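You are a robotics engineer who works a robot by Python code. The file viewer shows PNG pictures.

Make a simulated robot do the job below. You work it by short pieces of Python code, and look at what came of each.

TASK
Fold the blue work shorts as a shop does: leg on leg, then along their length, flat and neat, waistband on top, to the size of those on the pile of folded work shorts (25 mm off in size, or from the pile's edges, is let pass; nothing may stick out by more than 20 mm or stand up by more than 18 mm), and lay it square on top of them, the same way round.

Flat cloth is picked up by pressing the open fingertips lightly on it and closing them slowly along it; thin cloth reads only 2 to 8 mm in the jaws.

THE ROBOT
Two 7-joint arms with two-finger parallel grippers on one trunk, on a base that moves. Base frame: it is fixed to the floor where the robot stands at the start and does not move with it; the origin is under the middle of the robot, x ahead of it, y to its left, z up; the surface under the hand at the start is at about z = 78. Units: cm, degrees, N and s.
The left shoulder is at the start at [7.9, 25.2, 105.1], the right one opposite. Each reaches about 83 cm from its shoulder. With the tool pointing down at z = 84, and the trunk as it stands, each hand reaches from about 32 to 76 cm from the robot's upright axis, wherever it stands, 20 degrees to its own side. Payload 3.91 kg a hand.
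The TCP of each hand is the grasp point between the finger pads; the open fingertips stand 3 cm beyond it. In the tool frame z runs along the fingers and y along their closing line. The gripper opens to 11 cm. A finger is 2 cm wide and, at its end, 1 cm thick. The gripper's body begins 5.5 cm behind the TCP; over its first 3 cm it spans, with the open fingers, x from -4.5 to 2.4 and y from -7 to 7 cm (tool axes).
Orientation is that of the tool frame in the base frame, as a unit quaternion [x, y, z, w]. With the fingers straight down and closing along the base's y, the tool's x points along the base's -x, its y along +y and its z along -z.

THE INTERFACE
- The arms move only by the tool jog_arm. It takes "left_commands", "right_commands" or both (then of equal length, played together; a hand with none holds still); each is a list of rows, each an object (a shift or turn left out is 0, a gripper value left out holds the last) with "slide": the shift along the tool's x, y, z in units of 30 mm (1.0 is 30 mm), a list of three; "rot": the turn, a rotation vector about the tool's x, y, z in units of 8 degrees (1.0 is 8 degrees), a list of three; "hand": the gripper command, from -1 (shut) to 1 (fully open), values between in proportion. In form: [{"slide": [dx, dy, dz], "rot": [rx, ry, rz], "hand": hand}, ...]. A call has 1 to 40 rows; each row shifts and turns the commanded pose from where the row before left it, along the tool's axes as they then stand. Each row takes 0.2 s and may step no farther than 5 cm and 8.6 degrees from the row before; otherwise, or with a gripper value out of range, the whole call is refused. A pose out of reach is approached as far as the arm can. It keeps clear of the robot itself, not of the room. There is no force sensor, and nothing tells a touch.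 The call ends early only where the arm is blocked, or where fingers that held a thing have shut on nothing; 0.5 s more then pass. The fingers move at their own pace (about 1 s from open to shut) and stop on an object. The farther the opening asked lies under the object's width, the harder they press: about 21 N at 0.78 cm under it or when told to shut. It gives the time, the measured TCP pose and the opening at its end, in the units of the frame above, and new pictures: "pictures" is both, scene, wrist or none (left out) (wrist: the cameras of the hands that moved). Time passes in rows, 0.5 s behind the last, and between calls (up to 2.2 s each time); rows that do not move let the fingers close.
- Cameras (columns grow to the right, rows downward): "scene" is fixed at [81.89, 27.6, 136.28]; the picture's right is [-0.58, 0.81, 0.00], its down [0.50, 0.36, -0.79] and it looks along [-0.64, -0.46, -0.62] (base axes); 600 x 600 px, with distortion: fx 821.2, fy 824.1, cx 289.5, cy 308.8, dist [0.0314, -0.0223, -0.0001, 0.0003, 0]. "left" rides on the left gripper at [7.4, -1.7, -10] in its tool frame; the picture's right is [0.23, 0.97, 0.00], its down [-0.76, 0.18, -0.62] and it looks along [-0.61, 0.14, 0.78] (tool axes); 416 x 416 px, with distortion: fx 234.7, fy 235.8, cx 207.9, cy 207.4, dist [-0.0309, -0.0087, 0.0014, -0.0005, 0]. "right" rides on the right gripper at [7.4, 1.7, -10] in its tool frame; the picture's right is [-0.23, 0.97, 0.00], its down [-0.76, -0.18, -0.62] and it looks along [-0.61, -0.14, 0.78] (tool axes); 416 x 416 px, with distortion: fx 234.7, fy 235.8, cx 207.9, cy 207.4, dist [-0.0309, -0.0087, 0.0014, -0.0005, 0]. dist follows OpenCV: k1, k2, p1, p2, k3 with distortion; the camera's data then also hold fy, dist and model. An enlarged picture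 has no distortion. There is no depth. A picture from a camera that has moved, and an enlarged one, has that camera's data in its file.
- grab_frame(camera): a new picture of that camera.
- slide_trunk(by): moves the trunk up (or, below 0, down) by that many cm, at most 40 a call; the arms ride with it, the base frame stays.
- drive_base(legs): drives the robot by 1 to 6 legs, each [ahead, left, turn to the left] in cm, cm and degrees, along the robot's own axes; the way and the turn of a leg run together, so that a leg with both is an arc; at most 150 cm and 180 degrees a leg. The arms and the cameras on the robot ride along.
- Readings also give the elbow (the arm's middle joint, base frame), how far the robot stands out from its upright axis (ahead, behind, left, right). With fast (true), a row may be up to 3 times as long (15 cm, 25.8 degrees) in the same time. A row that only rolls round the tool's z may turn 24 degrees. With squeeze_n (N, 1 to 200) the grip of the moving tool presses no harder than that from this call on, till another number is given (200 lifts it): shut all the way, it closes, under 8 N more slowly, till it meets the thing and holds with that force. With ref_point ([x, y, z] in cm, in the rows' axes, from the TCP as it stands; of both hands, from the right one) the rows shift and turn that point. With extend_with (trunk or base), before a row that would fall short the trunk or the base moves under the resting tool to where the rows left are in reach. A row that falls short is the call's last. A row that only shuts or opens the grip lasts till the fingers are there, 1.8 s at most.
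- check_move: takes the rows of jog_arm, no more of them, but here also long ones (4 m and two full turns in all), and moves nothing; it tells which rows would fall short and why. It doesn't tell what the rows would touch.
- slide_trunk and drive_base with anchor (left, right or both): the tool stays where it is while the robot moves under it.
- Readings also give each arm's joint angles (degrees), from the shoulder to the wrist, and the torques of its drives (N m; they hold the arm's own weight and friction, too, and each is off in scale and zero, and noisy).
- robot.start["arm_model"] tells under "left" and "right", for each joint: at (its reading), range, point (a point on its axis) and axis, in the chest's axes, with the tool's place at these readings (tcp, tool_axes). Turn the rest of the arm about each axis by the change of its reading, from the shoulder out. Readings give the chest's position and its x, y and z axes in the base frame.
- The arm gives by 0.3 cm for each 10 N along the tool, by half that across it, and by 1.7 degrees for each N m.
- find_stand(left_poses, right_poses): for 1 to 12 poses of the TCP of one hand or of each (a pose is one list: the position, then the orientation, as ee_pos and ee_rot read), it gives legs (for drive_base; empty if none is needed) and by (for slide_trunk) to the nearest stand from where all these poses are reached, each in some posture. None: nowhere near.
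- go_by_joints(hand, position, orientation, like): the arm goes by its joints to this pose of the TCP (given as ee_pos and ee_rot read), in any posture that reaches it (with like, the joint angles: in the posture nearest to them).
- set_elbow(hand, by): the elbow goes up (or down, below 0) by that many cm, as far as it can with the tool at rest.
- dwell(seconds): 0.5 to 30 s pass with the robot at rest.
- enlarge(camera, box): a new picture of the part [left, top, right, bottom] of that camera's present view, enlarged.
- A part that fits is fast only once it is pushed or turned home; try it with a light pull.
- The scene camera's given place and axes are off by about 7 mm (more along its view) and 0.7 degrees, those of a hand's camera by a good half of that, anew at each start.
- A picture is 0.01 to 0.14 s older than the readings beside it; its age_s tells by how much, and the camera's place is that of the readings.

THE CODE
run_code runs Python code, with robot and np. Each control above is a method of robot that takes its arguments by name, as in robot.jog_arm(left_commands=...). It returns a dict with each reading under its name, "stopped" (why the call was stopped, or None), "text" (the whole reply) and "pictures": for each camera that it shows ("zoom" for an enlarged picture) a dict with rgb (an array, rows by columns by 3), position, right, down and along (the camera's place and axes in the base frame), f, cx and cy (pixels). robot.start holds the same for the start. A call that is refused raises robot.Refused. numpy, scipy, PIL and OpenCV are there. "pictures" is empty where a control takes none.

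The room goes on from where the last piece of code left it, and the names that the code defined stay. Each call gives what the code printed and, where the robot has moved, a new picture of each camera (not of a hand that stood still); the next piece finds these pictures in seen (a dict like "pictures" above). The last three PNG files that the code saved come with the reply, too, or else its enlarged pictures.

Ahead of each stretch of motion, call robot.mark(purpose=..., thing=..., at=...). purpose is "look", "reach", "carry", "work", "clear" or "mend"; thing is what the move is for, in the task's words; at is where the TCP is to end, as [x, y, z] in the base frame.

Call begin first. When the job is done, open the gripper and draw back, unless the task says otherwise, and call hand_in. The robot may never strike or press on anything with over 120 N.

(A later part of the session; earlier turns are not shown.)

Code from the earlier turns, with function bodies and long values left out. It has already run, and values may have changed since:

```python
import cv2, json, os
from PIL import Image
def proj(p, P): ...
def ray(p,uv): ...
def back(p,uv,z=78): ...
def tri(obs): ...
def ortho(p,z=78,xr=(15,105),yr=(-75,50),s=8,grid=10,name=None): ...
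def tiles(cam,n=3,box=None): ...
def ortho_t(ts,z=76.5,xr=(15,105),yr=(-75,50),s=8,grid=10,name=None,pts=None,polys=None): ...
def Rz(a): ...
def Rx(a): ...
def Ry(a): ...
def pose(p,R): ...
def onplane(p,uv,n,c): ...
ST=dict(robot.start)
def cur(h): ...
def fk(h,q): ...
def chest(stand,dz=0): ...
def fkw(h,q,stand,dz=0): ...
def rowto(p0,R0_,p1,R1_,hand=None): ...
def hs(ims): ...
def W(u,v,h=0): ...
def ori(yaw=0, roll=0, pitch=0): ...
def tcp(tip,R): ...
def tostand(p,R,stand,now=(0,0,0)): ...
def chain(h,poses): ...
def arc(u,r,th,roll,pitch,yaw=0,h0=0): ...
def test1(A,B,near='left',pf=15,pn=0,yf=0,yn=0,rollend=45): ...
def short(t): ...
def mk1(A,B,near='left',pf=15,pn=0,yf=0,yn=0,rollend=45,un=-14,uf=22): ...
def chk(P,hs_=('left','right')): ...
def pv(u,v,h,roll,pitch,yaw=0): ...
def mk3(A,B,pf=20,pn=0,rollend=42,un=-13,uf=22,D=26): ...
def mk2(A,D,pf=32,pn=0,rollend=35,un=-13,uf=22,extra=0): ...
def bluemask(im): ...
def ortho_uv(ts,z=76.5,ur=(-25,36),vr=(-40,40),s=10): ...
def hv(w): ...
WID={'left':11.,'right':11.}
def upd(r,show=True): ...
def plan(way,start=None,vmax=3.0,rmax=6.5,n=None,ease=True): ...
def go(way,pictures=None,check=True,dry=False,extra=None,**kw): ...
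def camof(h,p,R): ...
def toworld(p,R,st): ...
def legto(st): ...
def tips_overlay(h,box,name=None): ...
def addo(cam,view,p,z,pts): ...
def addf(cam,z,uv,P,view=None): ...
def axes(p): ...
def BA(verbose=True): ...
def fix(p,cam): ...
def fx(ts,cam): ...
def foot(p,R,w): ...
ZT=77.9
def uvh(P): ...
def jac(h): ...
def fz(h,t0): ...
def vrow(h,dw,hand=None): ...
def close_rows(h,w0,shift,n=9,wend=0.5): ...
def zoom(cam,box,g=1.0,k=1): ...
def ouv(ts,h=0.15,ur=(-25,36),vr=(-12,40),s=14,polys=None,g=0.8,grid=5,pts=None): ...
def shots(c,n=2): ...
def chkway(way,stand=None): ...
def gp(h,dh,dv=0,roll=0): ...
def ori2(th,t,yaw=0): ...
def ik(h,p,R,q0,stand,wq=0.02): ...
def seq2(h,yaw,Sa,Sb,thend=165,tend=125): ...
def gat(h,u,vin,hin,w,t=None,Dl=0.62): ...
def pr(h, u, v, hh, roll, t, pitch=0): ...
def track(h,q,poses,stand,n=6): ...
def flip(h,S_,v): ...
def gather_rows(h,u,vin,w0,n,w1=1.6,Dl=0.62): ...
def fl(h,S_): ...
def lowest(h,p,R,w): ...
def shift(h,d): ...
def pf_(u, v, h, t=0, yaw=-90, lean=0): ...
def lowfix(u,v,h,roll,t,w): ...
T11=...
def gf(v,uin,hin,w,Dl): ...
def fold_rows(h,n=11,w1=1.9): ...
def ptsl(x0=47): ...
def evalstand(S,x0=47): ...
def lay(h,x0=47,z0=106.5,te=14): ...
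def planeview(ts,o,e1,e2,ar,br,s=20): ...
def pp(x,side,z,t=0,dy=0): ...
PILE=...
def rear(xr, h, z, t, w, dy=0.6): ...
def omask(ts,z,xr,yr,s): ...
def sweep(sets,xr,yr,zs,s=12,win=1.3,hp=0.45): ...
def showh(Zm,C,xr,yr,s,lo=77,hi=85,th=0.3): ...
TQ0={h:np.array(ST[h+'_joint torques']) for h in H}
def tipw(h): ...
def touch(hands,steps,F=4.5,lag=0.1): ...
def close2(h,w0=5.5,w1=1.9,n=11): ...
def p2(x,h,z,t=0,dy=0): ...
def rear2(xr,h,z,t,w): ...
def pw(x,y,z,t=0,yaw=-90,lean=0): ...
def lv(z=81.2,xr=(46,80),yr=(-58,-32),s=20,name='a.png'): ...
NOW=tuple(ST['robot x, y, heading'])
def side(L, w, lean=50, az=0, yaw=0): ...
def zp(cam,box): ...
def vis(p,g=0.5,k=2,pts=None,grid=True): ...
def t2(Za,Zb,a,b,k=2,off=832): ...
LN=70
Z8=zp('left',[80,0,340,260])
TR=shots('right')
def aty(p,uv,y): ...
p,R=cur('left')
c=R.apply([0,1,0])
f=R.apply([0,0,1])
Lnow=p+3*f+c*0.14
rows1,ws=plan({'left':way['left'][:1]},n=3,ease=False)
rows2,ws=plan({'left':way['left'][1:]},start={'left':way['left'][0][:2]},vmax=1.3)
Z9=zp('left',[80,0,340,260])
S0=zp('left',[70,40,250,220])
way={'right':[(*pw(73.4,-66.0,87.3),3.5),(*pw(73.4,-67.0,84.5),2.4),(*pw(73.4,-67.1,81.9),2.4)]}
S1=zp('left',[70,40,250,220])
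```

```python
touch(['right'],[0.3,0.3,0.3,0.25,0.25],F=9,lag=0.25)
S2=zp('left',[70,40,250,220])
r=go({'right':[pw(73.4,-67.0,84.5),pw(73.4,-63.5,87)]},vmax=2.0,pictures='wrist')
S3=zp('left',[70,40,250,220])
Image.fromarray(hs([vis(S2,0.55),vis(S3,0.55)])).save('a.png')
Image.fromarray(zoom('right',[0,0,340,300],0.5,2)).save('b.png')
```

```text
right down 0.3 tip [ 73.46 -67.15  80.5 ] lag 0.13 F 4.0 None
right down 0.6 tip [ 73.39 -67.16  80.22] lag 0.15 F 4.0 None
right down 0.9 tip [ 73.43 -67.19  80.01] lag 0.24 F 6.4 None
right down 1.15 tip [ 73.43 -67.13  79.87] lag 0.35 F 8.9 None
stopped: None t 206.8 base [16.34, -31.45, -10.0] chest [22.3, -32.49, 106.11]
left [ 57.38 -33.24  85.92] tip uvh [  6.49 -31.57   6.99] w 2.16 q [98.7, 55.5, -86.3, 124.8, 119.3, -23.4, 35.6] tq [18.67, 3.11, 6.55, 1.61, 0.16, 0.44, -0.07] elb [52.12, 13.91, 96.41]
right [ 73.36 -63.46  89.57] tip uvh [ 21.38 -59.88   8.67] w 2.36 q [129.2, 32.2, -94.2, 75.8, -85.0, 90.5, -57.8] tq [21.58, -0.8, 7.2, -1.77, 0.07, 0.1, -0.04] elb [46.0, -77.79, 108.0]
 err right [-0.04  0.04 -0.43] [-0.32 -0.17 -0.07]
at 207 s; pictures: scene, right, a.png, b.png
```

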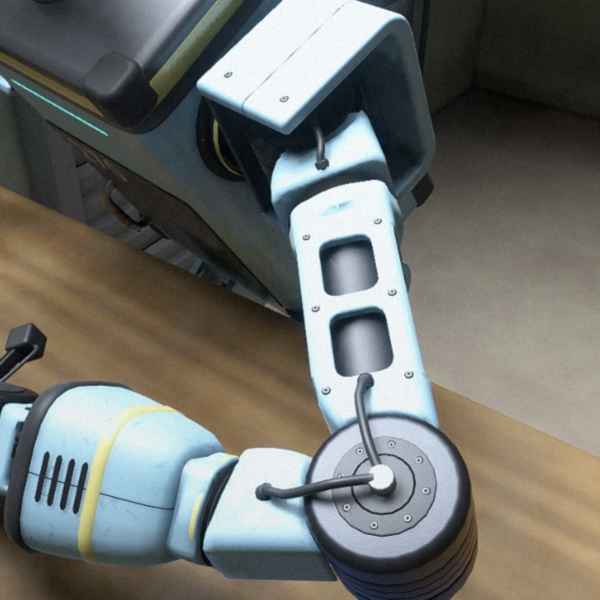

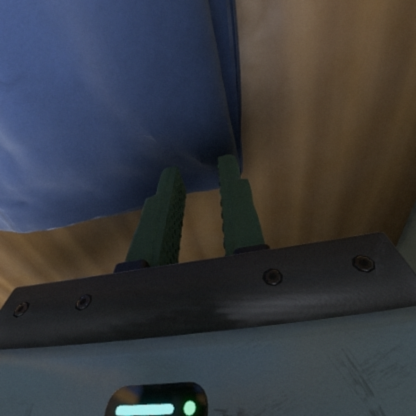

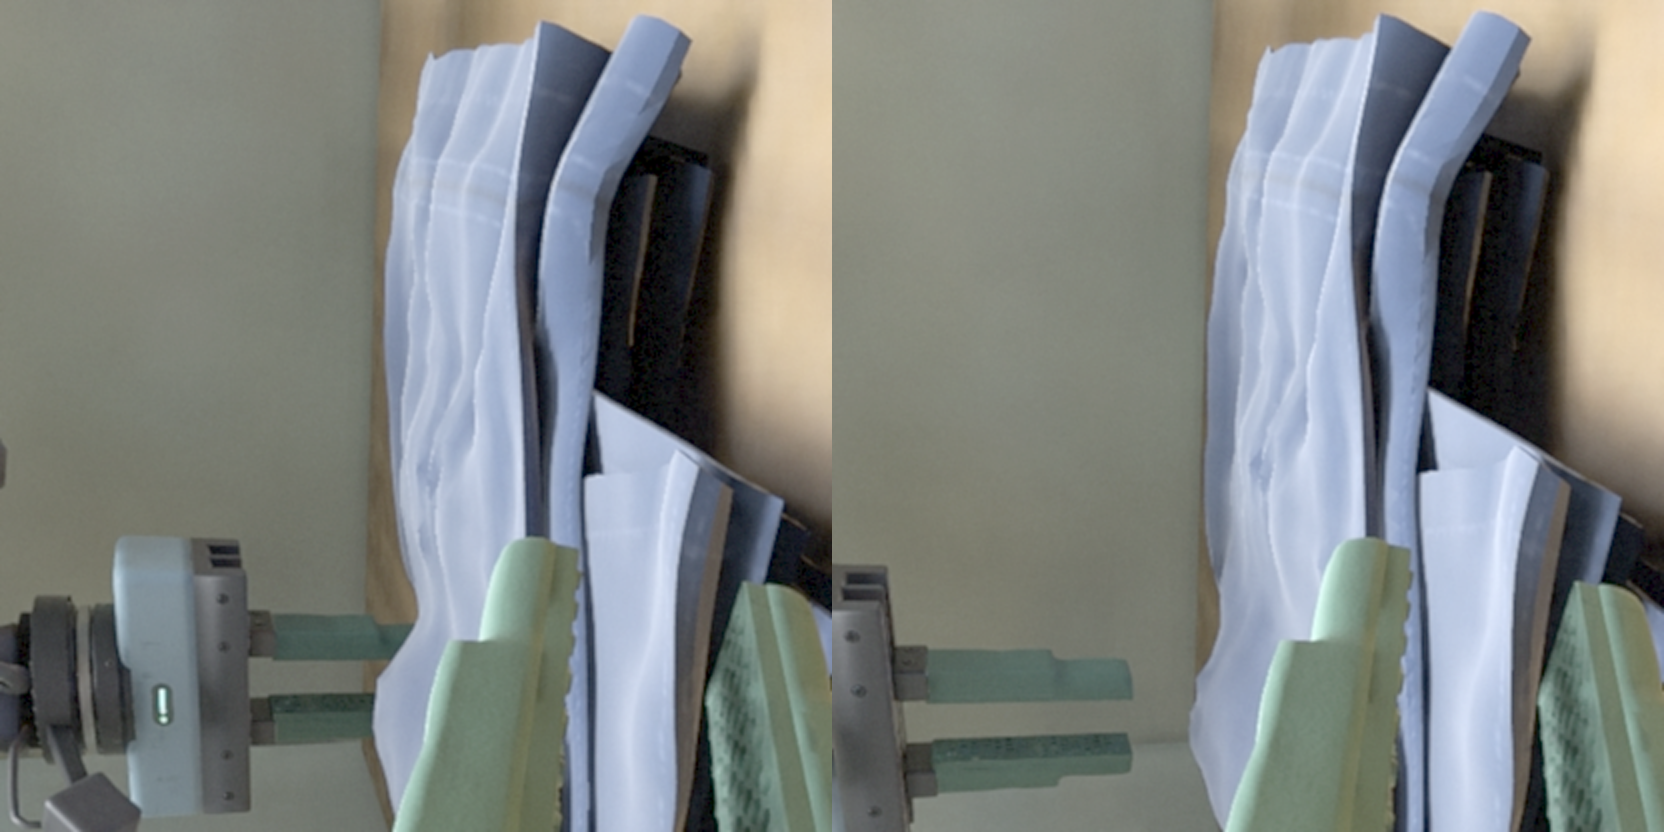

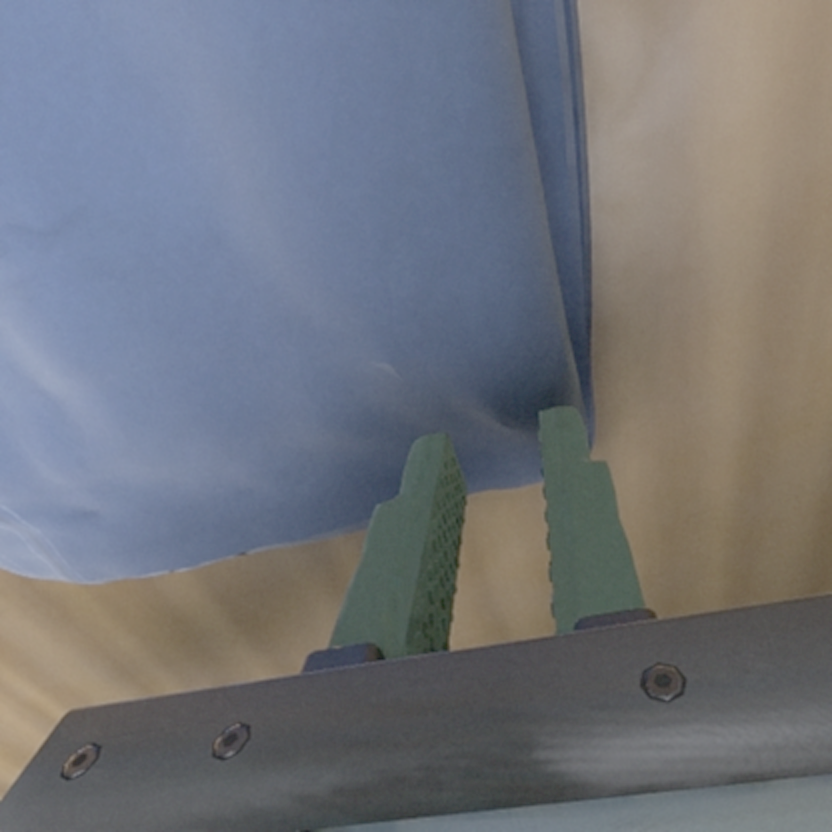

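```python
xr,yr,s=(14,54),(-12,32),13
zs=np.arange(77.0,83.5,0.15)
out=[]
for pair in (['left','scene'],['right','scene']):
    Zm,C=sweep([T11[c] for c in pair],xr,yr,zs,s=s,win=1.8); out.append(showh(Zm+2.37,C,xr,yr,s,lo=79,hi=85,th=0.25))
Image.fromarray(hs(out)).save('a.png')
ims=[ortho_t(T11[c],z=79.5,xr=xr,yr=yr,s=11,grid=5) for c in T11]
Image.fromarray((255*(hs(ims)/255.)**0.65).astype(np.uint8)).save('b.png')
for c in T11: print(c,T11[c][0]['position'])
TK=shots('right',3)
xr,yr,s=(46,82),(-76,-50),22
Zm,C=sweep([TR,TK],xr,yr,np.arange(76.8,86.5,0.15),s=s,win=1.6)
im=ortho_t(TK,z=83,xr=xr,yr=yr,s=s,grid=2,polys=[PILE])
Image.fromarray(hs([(255*(im/255.)**0.6).astype(np.uint8),showh(Zm,C,xr,yr,s)])).save('c.png')
```

```text
left [ 41.7414684   27.70844779 100.18210382]
right [46.84755555  7.94812882 99.04725427]
scene [ 81.24501264  27.26979123 136.37049833]
at 207 s; pictures: a.png, b.png, c.png
```

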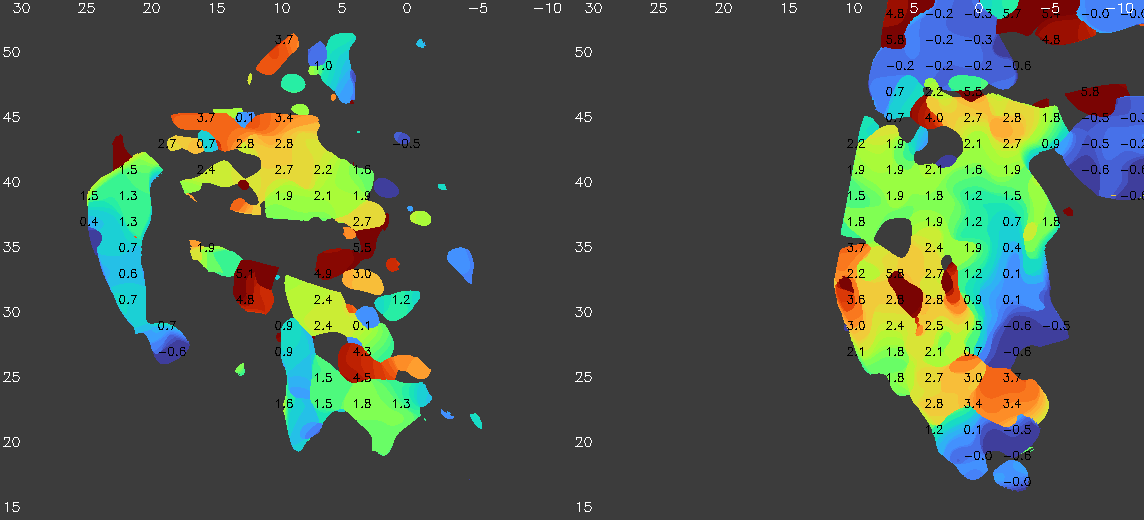

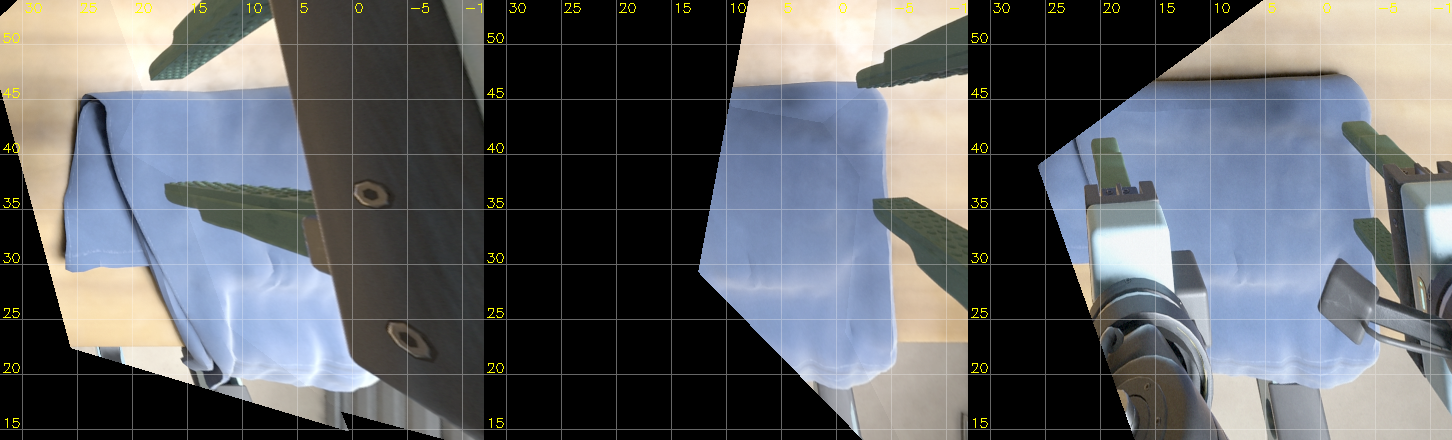

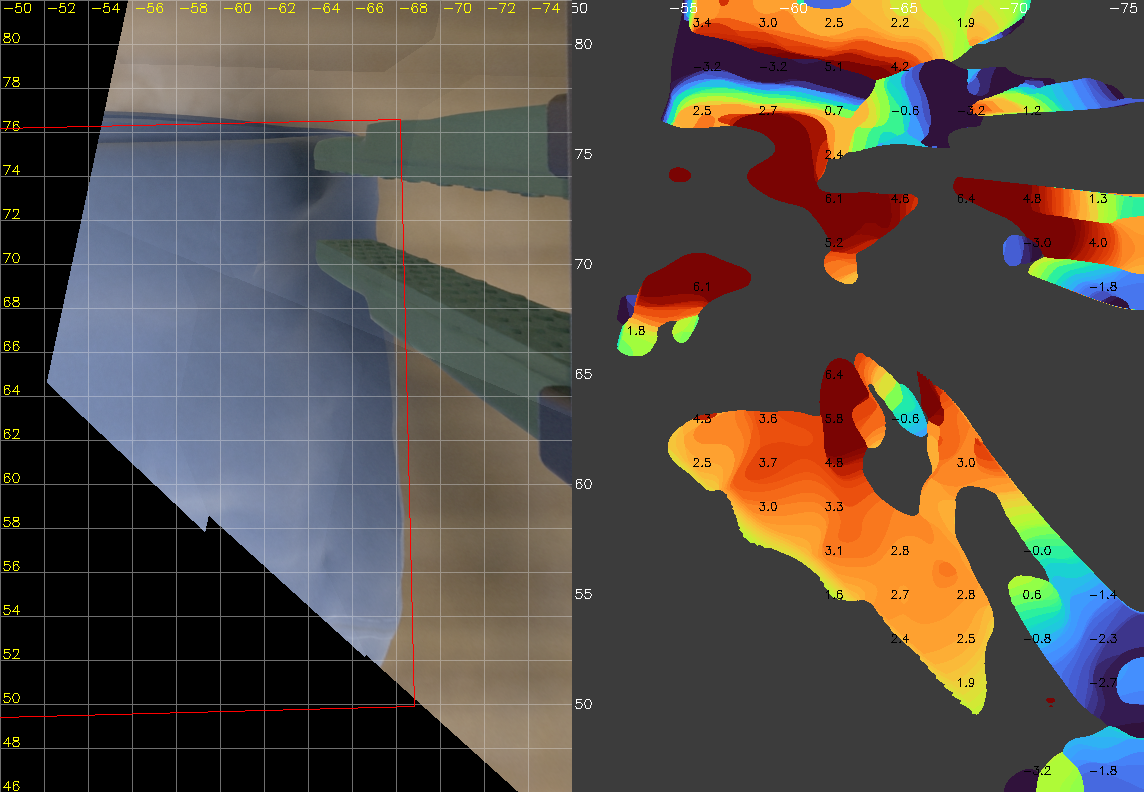

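```python
def pats(h,pts,zlo=80.3,zhi=85.0,w=1.0,hold=3,R=None,end=None):
    p,R0_=cur(h); R=R or pw(0,0,0)[1]; rows=[]; state=[p,R0_]
    def to(tip,Rn=R):
        q=tcp(tip,Rn); rows.append(rowto(state[0],state[1],q,Rn,hv(w))); state[0],state[1]=q,Rn
    for i,pt in enumerate(pts):
        x,y=pt[:2]; zl=pt[2] if len(pt)>2 else zlo
        to([x,y,zhi]); to([x,y,zl+1.7]); to([x,y,zl])
        for k in range(hold): to([x,y,zl])
        nx=pts[i+1] if i+1<len(pts) else pt
        to([x+0.1*(nx[0]-x),y+0.1*(nx[1]-y),zhi-1.2])
    to(end if end is not None else [x,y,zhi+1.5])
    WID[h]=w
    return rows
rows=pats('right',[(74.9,-63.8),(75.0,-60.8),(75.0,-57.8),(75.0,-54.8)],zlo=80.6,zhi=85.6,end=[75,-53.3,86.5])
print(len(rows),robot.check_move(right_commands=rows)['text'])
robot.mark(purpose='work',thing='blue work shorts: press the fold flat',at=[float(v) for v in pw(75,-54.8,80.5)[0]])
r=upd(robot.jog_arm(right_commands=rows,pictures='wrist'))
S4=zp('left',[70,40,250,220])
Image.fromarray(hs([vis(S3,0.55),vis(S4,0.55)])).save('a.png')
```

```text
29 every row is in reach
stopped: None t 213.1 base [16.35, -31.45, -10.0] chest [22.27, -32.49, 106.22]
left [ 57.38 -33.24  85.88] tip uvh [  6.49 -31.57   6.95] w 2.16 q [98.4, 55.4, -86.3, 124.7, 119.3, -23.3, 35.4] tq [17.98, 3.51, 6.38, 1.77, 0.18, 0.39, -0.07] elb [51.98, 13.9, 96.52]
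right [ 75.06 -53.29  89.52] tip uvh [ 23.62 -49.8    8.62] w 0.9 q [128.5, 19.1, -93.6, 70.2, -84.3, 90.2, -50.2] tq [22.18, 0.13, 7.04, -1.94, 0.03, 0.15, 0.0] elb [49.9, -71.21, 108.12]
at 213 s; pictures: scene, right, a.png
```

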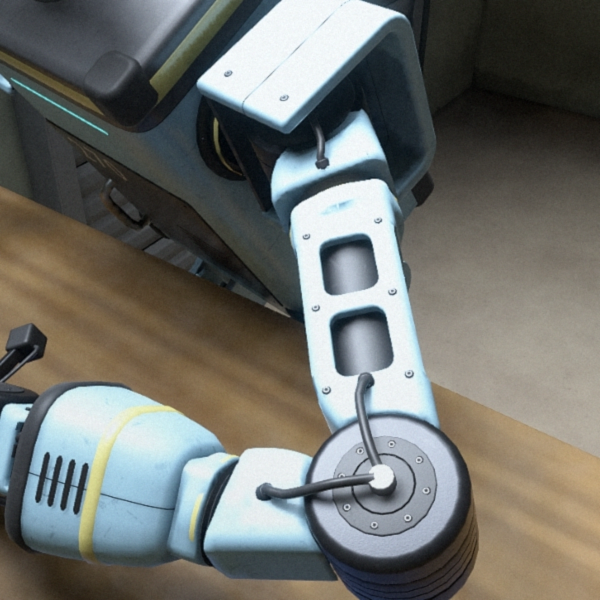

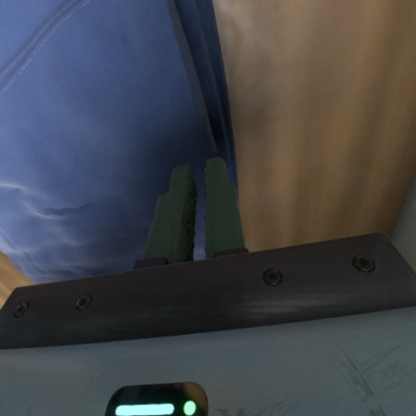

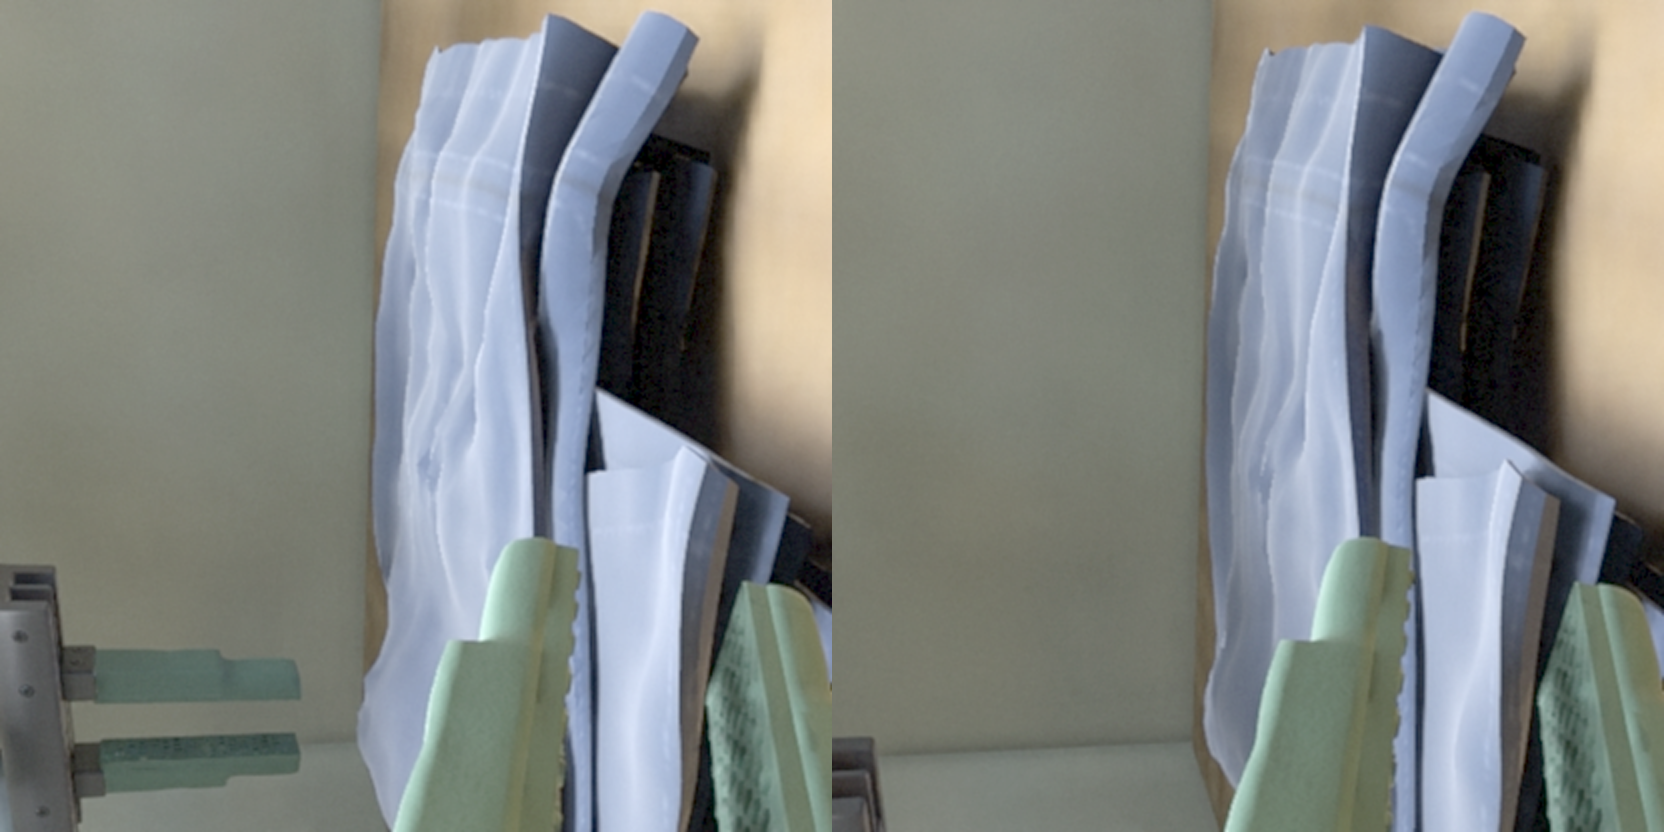

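```python
TL=shots('right')
im=ortho_t(TL,z=82.5,xr=(56,82),yr=(-70,-40),s=22,grid=2,polys=[PILE])
Image.fromarray((255*(im/255.)**0.6).astype(np.uint8)).save('b.png')
rows=pats('right',[(74.9,-51.6),(74.8,-48.6),(74.6,-45.6),(74.4,-43.2)],zlo=80.7,zhi=85.4,end=[73,-46,88])
print(len(rows),robot.check_move(right_commands=rows)['text'])
```

```text
29 every row is in reach
at 213 s; pictures: scene, b.png
```

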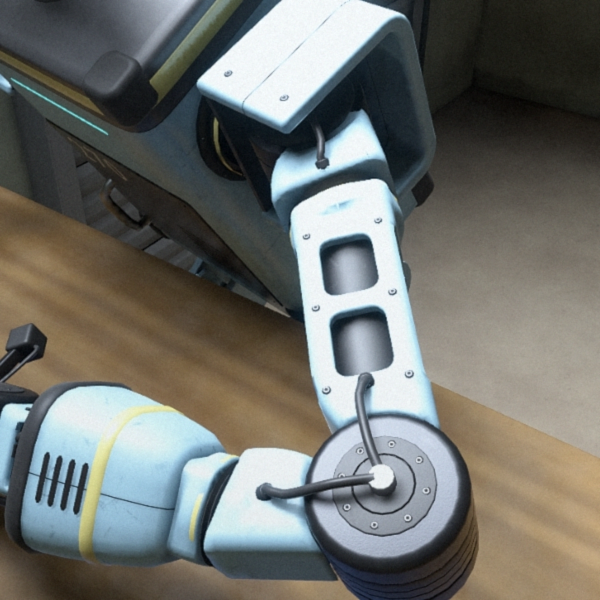

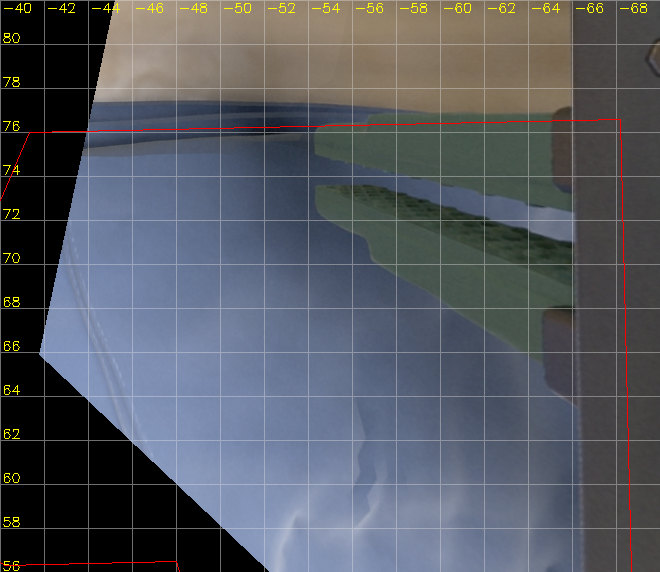

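```python
rows=pats('right',[(74.9,-51.6),(74.8,-48.6),(74.6,-45.7),(74.4,-43.4)],zlo=80.7,zhi=85.4,end=[74,-44.5,87])
rows2,_=plan({'right':[pw(70,-62,88.5)]},start={'right':pw(74,-44.5,87)},vmax=3.2)
robot.mark(purpose='work',thing='blue work shorts: press the fold flat',at=[float(v) for v in pw(74.4,-43.4,80.7)[0]])
allr=rows+rows2['right_commands']; print(len(allr))
t=robot.check_move(right_commands=allr)['text']; print(t)
if 'every row' in t:
    r=upd(robot.jog_arm(right_commands=allr,pictures='wrist'))
    S5=zp('left',[70,40,250,220])
    Image.fromarray(hs([vis(S4,0.55),vis(S5,0.55)])).save('a.png')
    TM=shots('right')
    im=ortho_t(TM,z=82.5,xr=(46,82),yr=(-74,-48),s=22,grid=2,polys=[PILE])
    Image.fromarray((255*(im/255.)**0.6).astype(np.uint8)).save('b.png')
```

```text
37
every row is in reach
stopped: None t 220.8 base [16.34, -31.45, -10.0] chest [22.24, -32.5, 106.25]
left [ 57.35 -33.23  85.93] tip uvh [  6.47 -31.56   7.  ] w 2.16 q [98.4, 55.4, -86.3, 124.7, 119.4, -23.3, 35.3] tq [18.93, 2.72, 6.47, 2.02, 0.15, 0.41, 0.0] elb [51.98, 13.9, 96.52]
right [ 69.98 -62.11  91.49] tip uvh [ 18.07 -58.32  10.59] w 0.9 q [131.6, 36.0, -94.1, 85.8, -82.9, 91.5, -51.5] tq [20.55, -1.53, 7.56, -1.86, 0.01, 0.15, -0.02] elb [44.49, -79.4, 109.3]
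at 221 s; pictures: scene, right, a.png, b.png
```

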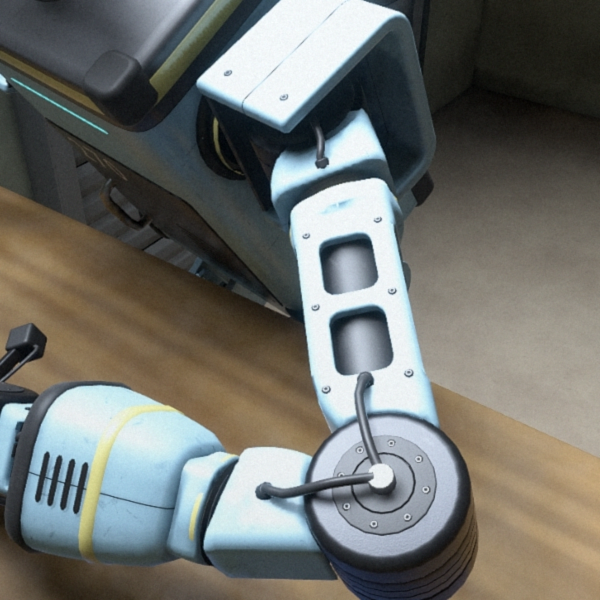

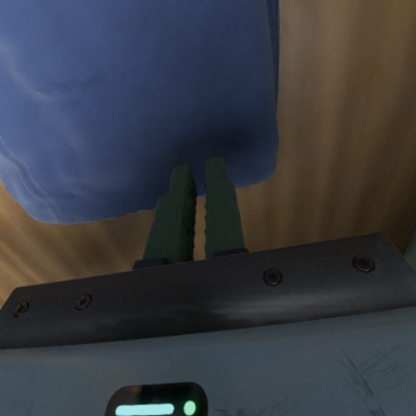

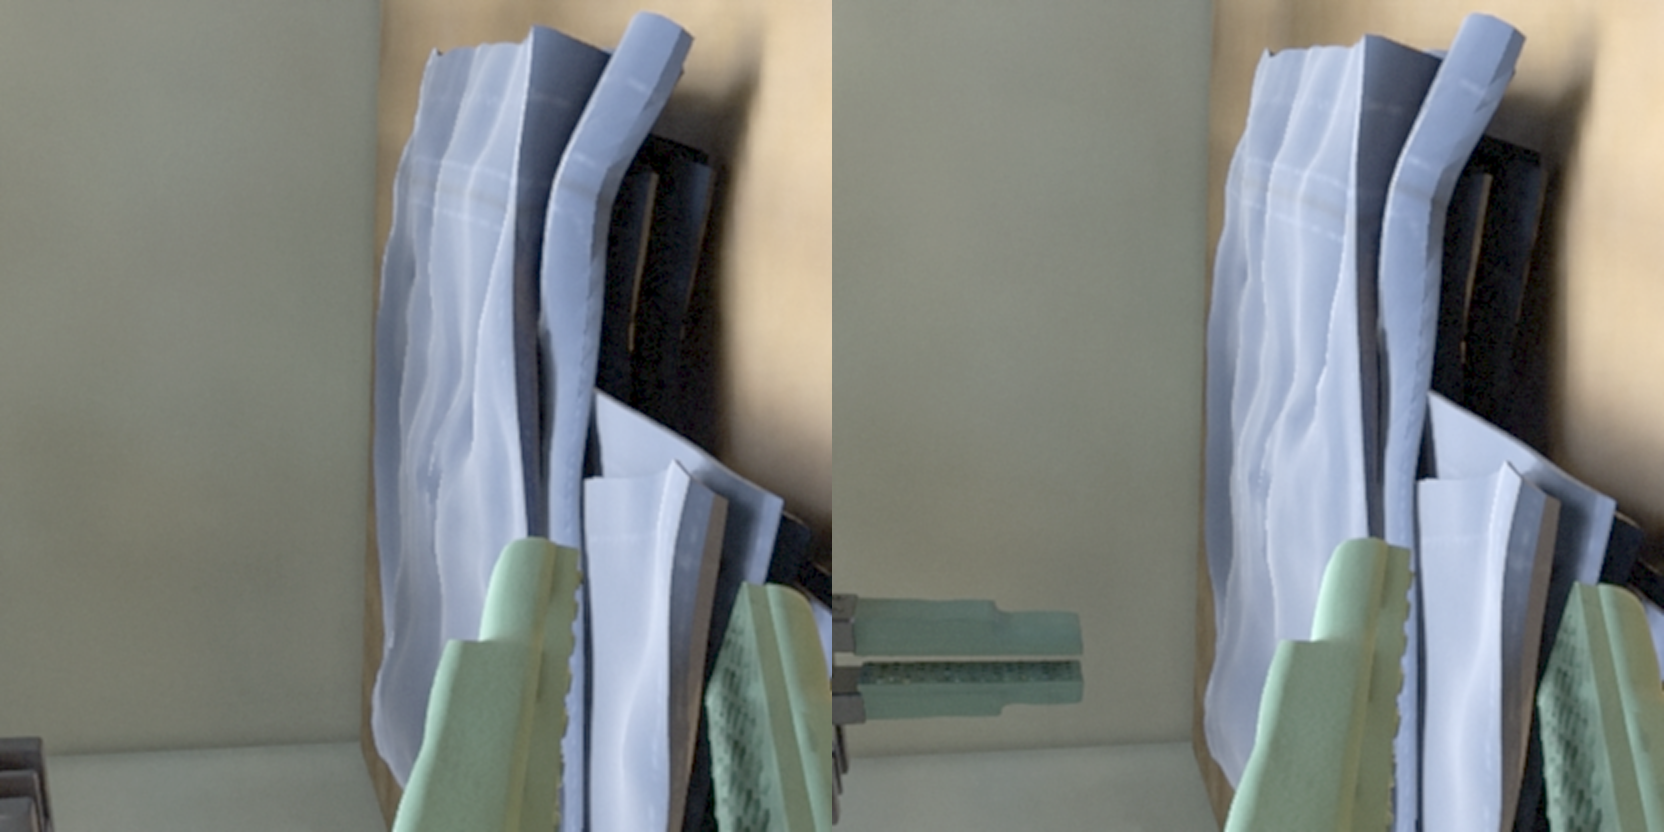

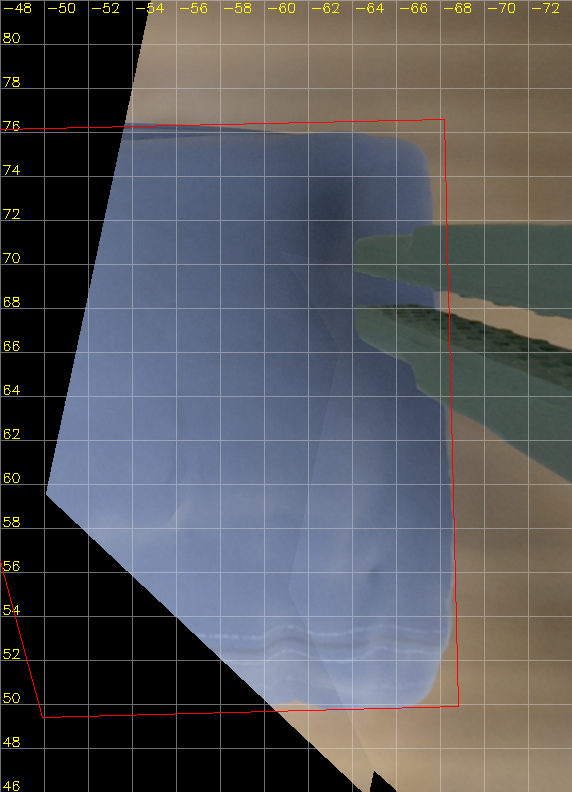

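```python
for q in[(1262,55),(1228,180),(1208,330),(1206,480),(1214,600),(1205,715),(1212,760)]:
    print(q,[aty(S5,np.array([q[0]-832,q[1]])/2,y).tolist() for y in(-61,-66)])
for q in[(1365,37),(1357,200),(1358,350),(1368,530)]:
    print(q,[aty(S5,np.array([q[0]-832,q[1]])/2,y).tolist() for y in(-47.5,-50,-51.5)])
pts=[(70.3,-67.2,80.3),(66.8,-67.4,80.3),(63.3,-67.6,80.3),(59.8,-67.8,80.3),(56.3,-67.9,80.2),(52.6,-67.8,80.3)]
o=track('right',np.array(ST['right_joint angles']),[pw(*p) for p in pts],NOW,n=2)
print([(round(a[1],2),round(a[0][3]),a[2][3].round(0).tolist()) for a in o])
```

```text
(1262, 55) [[49.49, -61.0, 83.41], [49.25, -66.0, 82.38]]
(1228, 180) [[52.92, -61.0, 84.22], [53.13, -66.0, 83.3]]
(1208, 330) [[57.38, -61.0, 84.63], [58.18, -66.0, 83.76]]
(1206, 480) [[62.39, -61.0, 84.46], [63.85, -66.0, 83.57]]
(1214, 600) [[66.94, -61.0, 83.95], [69.0, -66.0, 82.99]]
(1205, 715) [[71.88, -61.0, 84.06], [74.6, -66.0, 83.12]]
(1212, 760) [[74.0, -61.0, 83.68], [77.0, -66.0, 82.69]]
(1365, 37) [[49.48, -47.5, 84.2], [49.29, -50.0, 83.48], [49.17, -51.5, 83.05]]
(1357, 200) [[52.31, -47.5, 84.02], [52.41, -50.0, 83.28], [52.46, -51.5, 82.84]]
(1358, 350) [[55.26, -47.5, 83.64], [55.67, -50.0, 82.86], [55.91, -51.5, 82.39]]
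(1368, 530) [[59.42, -47.5, 82.86], [60.26, -50.0, 82.01], [60.76, -51.5, 81.49]]
[(np.float64(0.0), 84, [43.0, -81.0, 106.0]), (np.float64(0.0), 94, [41.0, -84.0, 106.0]), (np.float64(0.0), 102, [38.0, -85.0, 106.0]), (np.float64(0.0), 111, [36.0, -87.0, 106.0]), (np.float64(0.0), 118, [33.0, -88.0, 106.0]), (np.float64(0.0), 126, [31.0, -89.0, 106.0])]
at 221 s; pictures: none, as the robot has not moved
```

```python
RL=pw(0,0,0,lean=10)[1]
o=track('right',np.array(ST['right_joint angles']),[pw(*p,lean=10) for p in pts],NOW,n=2)
print([(round(a[1],2),round(a[0][3]),a[2][3].round(0).tolist()) for a in o])
rows0,_=plan({'right':[pw(70.3,-66.8,85.2,lean=10)]},vmax=2.5,ease=False)
import copy
sv=copy.deepcopy({k:ST[k] for k in('right_ee_pos','right_ee_rot')})
q,Rq=pw(70.3,-66.8,85.2,lean=10); ST['right_ee_pos']=list(q); ST['right_ee_rot']=list(Rq.as_quat())
rows=pats('right',pts,zhi=85.0,hold=2,R=RL,end=[53,-66.5,86.5])[1:]
ST.update(sv)
allr=rows0['right_commands']+rows; print(len(allr))
t=robot.check_move(right_commands=allr)['text']; print(t)
if 'every row' in t:
    robot.mark(purpose='work',thing='blue work shorts: press the lengthwise fold flat',at=[float(v) for v in pw(*pts[-1],lean=10)[0]])
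    r=upd(robot.jog_arm(right_commands=allr,pictures='wrist'))
    S6=zp('left',[70,40,250,220])
    Image.fromarray(hs([vis(S5,0.55),vis(S6,0.55)])).save('a.png')
```

```text
[(np.float64(0.0), 86, [45.0, -80.0, 106.0]), (np.float64(0.0), 96, [42.0, -82.0, 107.0]), (np.float64(0.0), 104, [40.0, -84.0, 107.0]), (np.float64(0.0), 112, [38.0, -85.0, 107.0]), (np.float64(0.0), 120, [36.0, -87.0, 107.0]), (np.float64(0.0), 128, [34.0, -88.0, 107.0])]
39
every row is in reach
stopped: None t 229.0 base [16.35, -31.45, -10.0] chest [22.26, -32.5, 106.18]
left [ 57.36 -33.22  85.92] tip uvh [  6.48 -31.55   6.99] w 2.16 q [99.6, 55.5, -87.6, 124.8, 120.4, -22.8, 34.6] tq [18.41, 3.21, 7.29, 1.59, 0.11, 0.44, 0.07] elb [52.19, 13.89, 96.8]
right [ 53.07 -65.56  89.77] tip uvh [  0.98 -61.37   8.92] w 0.9 q [135.2, 57.3, -97.7, 127.1, -88.3, 96.7, -32.4] tq [14.13, -1.95, 6.89, -2.3, -0.04, 0.29, 0.05] elb [34.68, -87.08, 109.1]
at 229 s; pictures: scene, right, a.png
```

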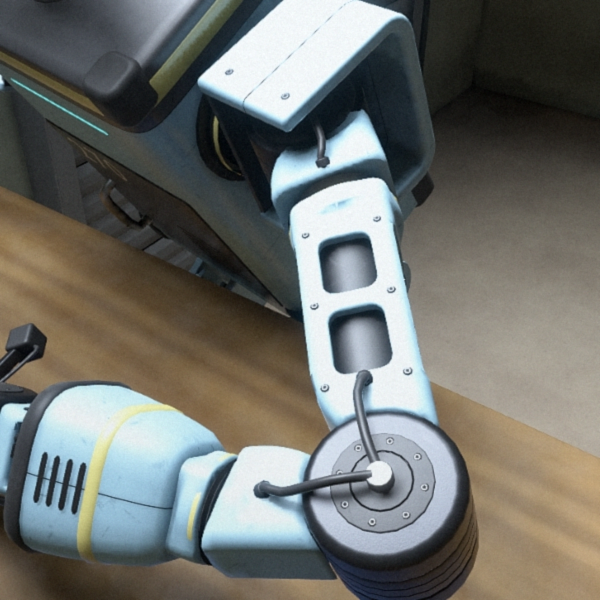

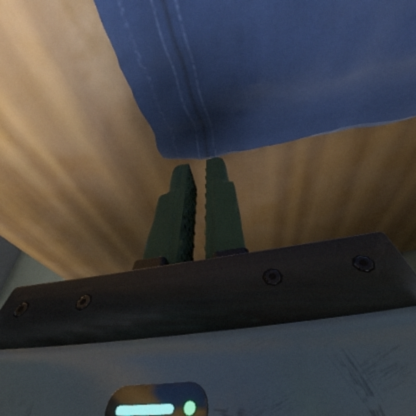

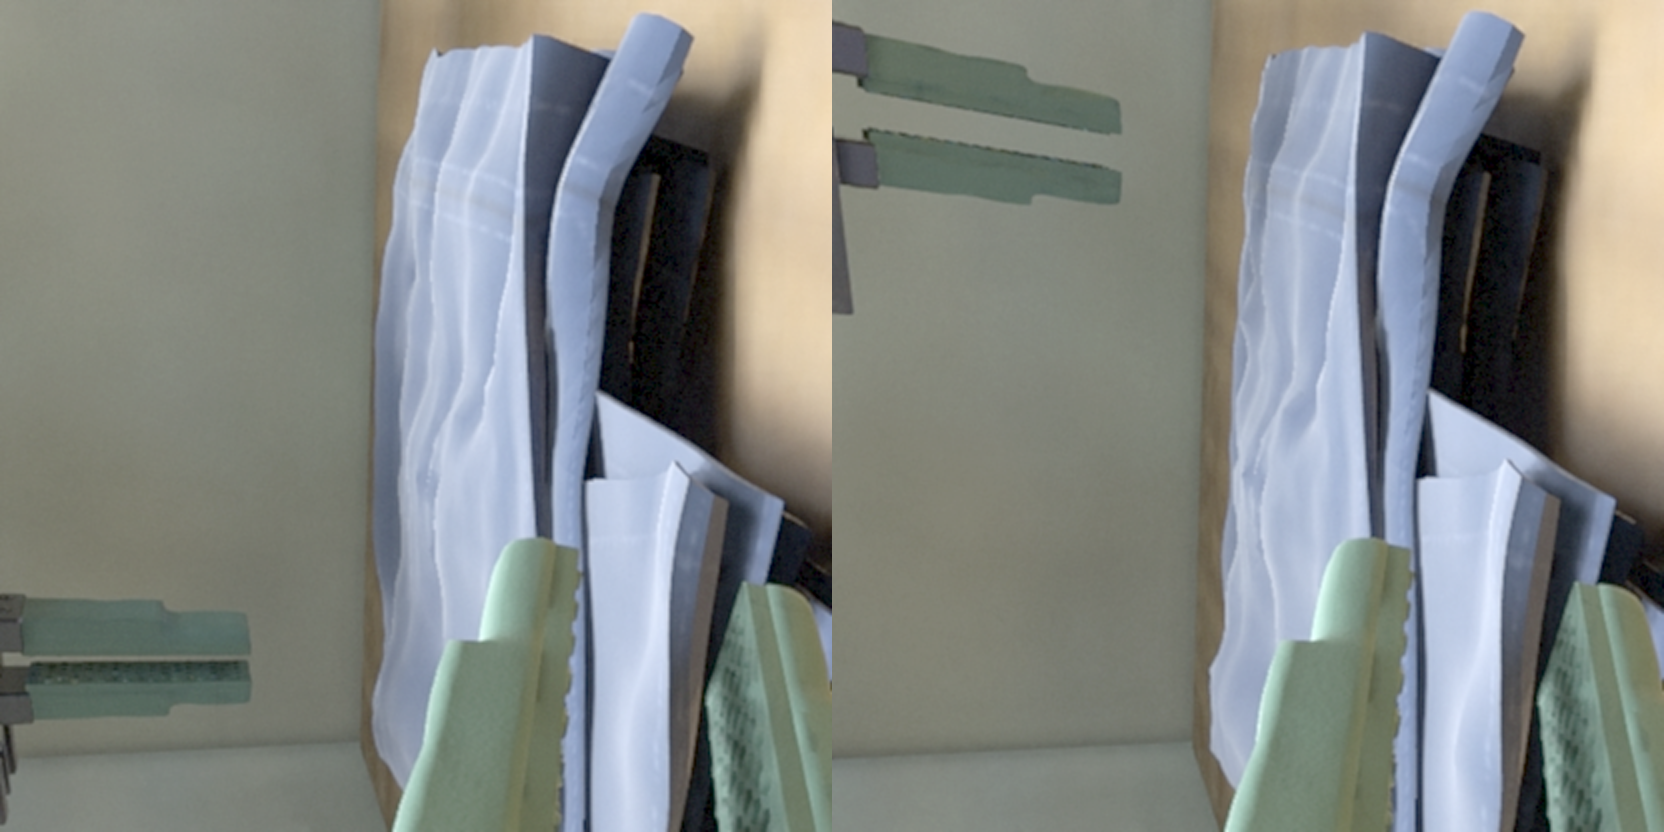

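```python
PLOOK=pw(64,-31,86.4,0,-90,70)
way={'left':[(*pw(60.5,-33,87,0,-50,70),2.2),(*PLOOK,2.2)]}
print([round(lowest('left',*a)[0]+ZT,2) for a in way['left']])
o=track('left',np.array(ST['left_joint angles']),[a[:2] for a in way['left']],NOW,n=5)
print([(round(a[1],2),a[0].round().tolist(),a[2][3].round(0).tolist()) for a in o])
robot.mark(purpose='look',thing='blue work shorts: how high they stand',at=[float(v) for v in PLOOK[0]])
r=go(way,vmax=2.0,rmax=8,pictures='wrist')
def sideview(yp=-55,name=None,s=36,xr=(46,80),zr=(76,88)):
    ts=fx(tiles('left',3,[20,0,400,150]),'left')
    A,B=np.meshgrid(np.arange(xr[0],xr[1],1/s),np.arange(zr[1],zr[0],-1/s))
    P=np.stack([A,np.full_like(A,yp),B],-1)
    im=np.zeros(A.shape+(3,),np.uint8); best=np.zeros(A.shape)
    for p in ts:
        uv=proj(p,P).astype(np.float32); Hh,Ww=p['rgb'].shape[:2]
        m=np.minimum(np.minimum(uv[...,0],Ww-1-uv[...,0]),np.minimum(uv[...,1],Hh-1-uv[...,1]))
        t=cv2.remap(np.ascontiguousarray(p['rgb']),uv[...,0],uv[...,1],cv2.INTER_LINEAR)
        k=m>best; im[k]=t[k]; best[k]=m[k]
    im=(255*(im/255.)**0.6).astype(np.uint8); ov=im.copy()
    for z in range(zr[0],zr[1]+1):
        r_=int((zr[1]-z)*s); cv2.line(ov,(0,r_),(im.shape[1],r_),(255,0,0),1)
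        for q in(im,ov): cv2.putText(q,str(z),(2,r_-2),0,0.45,(255,255,0),1)
    for x in range(int(np.ceil(xr[0]/5)*5),xr[1]+1,5):
        c=int((x-xr[0])*s); cv2.line(ov,(c,0),(c,im.shape[0]),(255,255,255),1)
        for q in(im,ov): cv2.putText(q,str(x),(c+2,12),0,0.45,(255,255,0),1)
    im=cv2.addWeighted(im,0.75,ov,0.25,0)
    if name: Image.fromarray(im).save(name)
    return im,ts
SV0,tsv=sideview(-55,'a.png',s=32,xr=(40,88)); print(tsv[0]['position'])
```

```text
[np.float64(83.44), np.float64(80.73)]
[(np.float64(0.0), [97.0, 62.0, -81.0, 128.0, 109.0, -21.0, 0.0], [50.0, 17.0, 97.0]), (np.float64(0.0), [86.0, 61.0, -67.0, 121.0, 117.0, -30.0, -51.0], [49.0, 17.0, 95.0])]
stopped: None t 231.9 base [16.34, -31.45, -10.0] chest [22.28, -32.49, 106.14]
left [ 63.99 -28.15  87.37] tip uvh [ 13.85 -26.91   8.44] w 2.16 q [86.0, 60.8, -66.8, 120.2, 117.3, -30.4, -51.3] tq [18.64, 5.08, 6.59, 1.58, 0.21, 0.45, -0.02] elb [48.61, 16.6, 94.8]
right [ 53.07 -65.56  89.74] tip uvh [  0.98 -61.36   8.88] w 0.9 q [135.3, 57.3, -97.7, 127.0, -88.3, 96.7, -32.4] tq [14.05, -1.62, 6.79, -1.66, -0.14, 0.24, 0.0] elb [34.71, -87.11, 109.0]
 err left [ 0.05  0.03 -0.06] [-0.01 -0.09 -0.34]
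[ 61.76816691 -16.05672574  83.9338231 ]
at 232 s; pictures: scene, left, a.png
```

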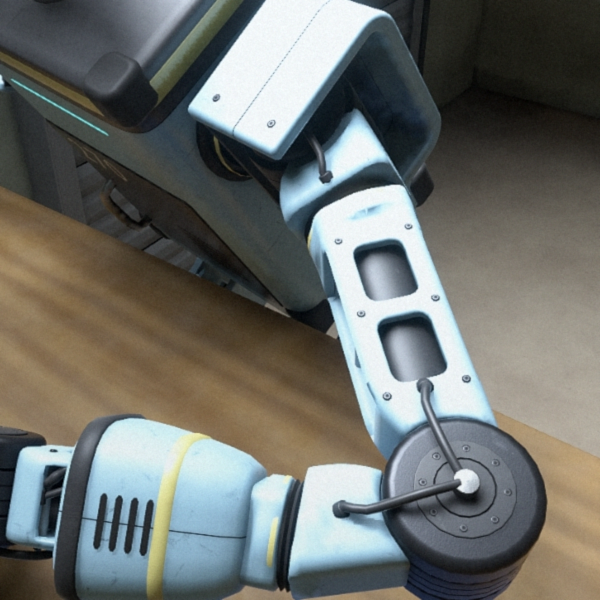

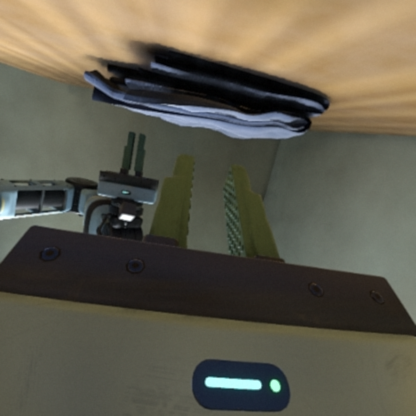

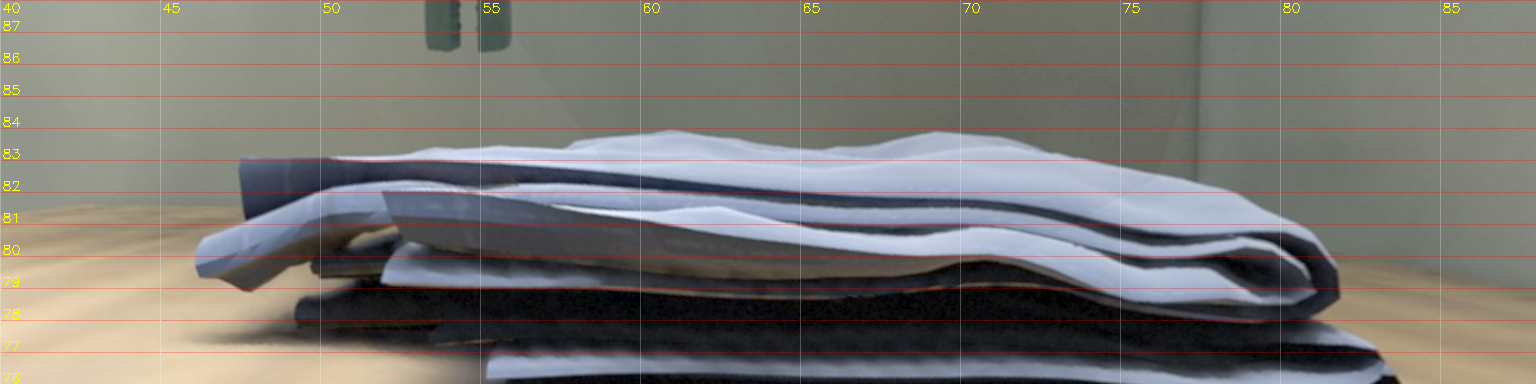

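```python
robot.mark(purpose='reach',thing='blue work shorts: two bumps on top',at=[float(v) for v in pw(70.8,-62.6,85)[0]])
r=go({'right':[pw(57,-54,89)]},vmax=3)
TN=shots('right',3)
r=go({'right':[pw(66,-55,89)]},vmax=3,pictures='wrist')
TO=shots('right',3)
xr,yr,s=(46,80),(-72,-44),22
Zm,C=sweep([TN,TO],xr,yr,np.arange(79.5,85.5,0.1),s=s,win=1.6)
im=ortho_t(TO,z=83,xr=xr,yr=yr,s=s,grid=2,polys=[PILE]); im0=ortho_t(TN,z=83,xr=xr,yr=yr,s=s,grid=2,polys=[PILE])
Image.fromarray(hs([(255*(im0/255.)**0.6).astype(np.uint8),(255*(im/255.)**0.6).astype(np.uint8),showh(Zm,C,xr,yr,s,lo=80.5,hi=84.5,th=0.2)])).save('c.png')
```

```text
stopped: None t 233.8 base [16.34, -31.45, -10.0] chest [22.27, -32.5, 106.17]
left [ 63.98 -28.2   87.38] tip uvh [ 13.84 -26.96   8.45] w 2.16 q [86.1, 60.8, -66.9, 120.2, 117.2, -30.3, -51.0] tq [17.56, 6.15, 6.84, 2.03, 0.25, 0.51, -0.13] elb [48.6, 16.51, 94.82]
right [ 56.97 -53.99  91.94] tip uvh [  5.53 -49.51  11.04] w 0.9 q [134.1, 40.3, -92.4, 118.2, -80.2, 90.3, -23.6] tq [15.87, -0.25, 7.27, -1.82, -0.04, -0.05, -0.04] elb [42.59, -81.32, 110.29]
 err right [-0.03  0.01 -0.06] [ 0.    0.   -0.07]
stopped: None t 235.4 base [16.34, -31.45, -10.0] chest [22.27, -32.49, 106.13]
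left [ 63.98 -28.19  87.38] tip uvh [ 13.84 -26.95   8.45] w 2.16 q [86.1, 60.8, -66.9, 120.3, 117.2, -30.4, -51.0] tq [17.28, 5.71, 7.45, 1.95, 0.21, 0.39, -0.09] elb [48.6, 16.62, 94.81]
right [ 65.98 -55.03  91.96] tip uvh [ 14.46 -51.04  11.06] w 0.9 q [132.7, 33.0, -93.2, 97.0, -81.5, 91.2, -37.3] tq [18.95, -1.04, 7.82, -1.97, -0.1, 0.03, -0.02] elb [45.52, -78.1, 109.89]
 err right [-0.02 -0.03 -0.04] [-0.    0.16 -0.07]
at 235 s; pictures: scene, right, c.png
```

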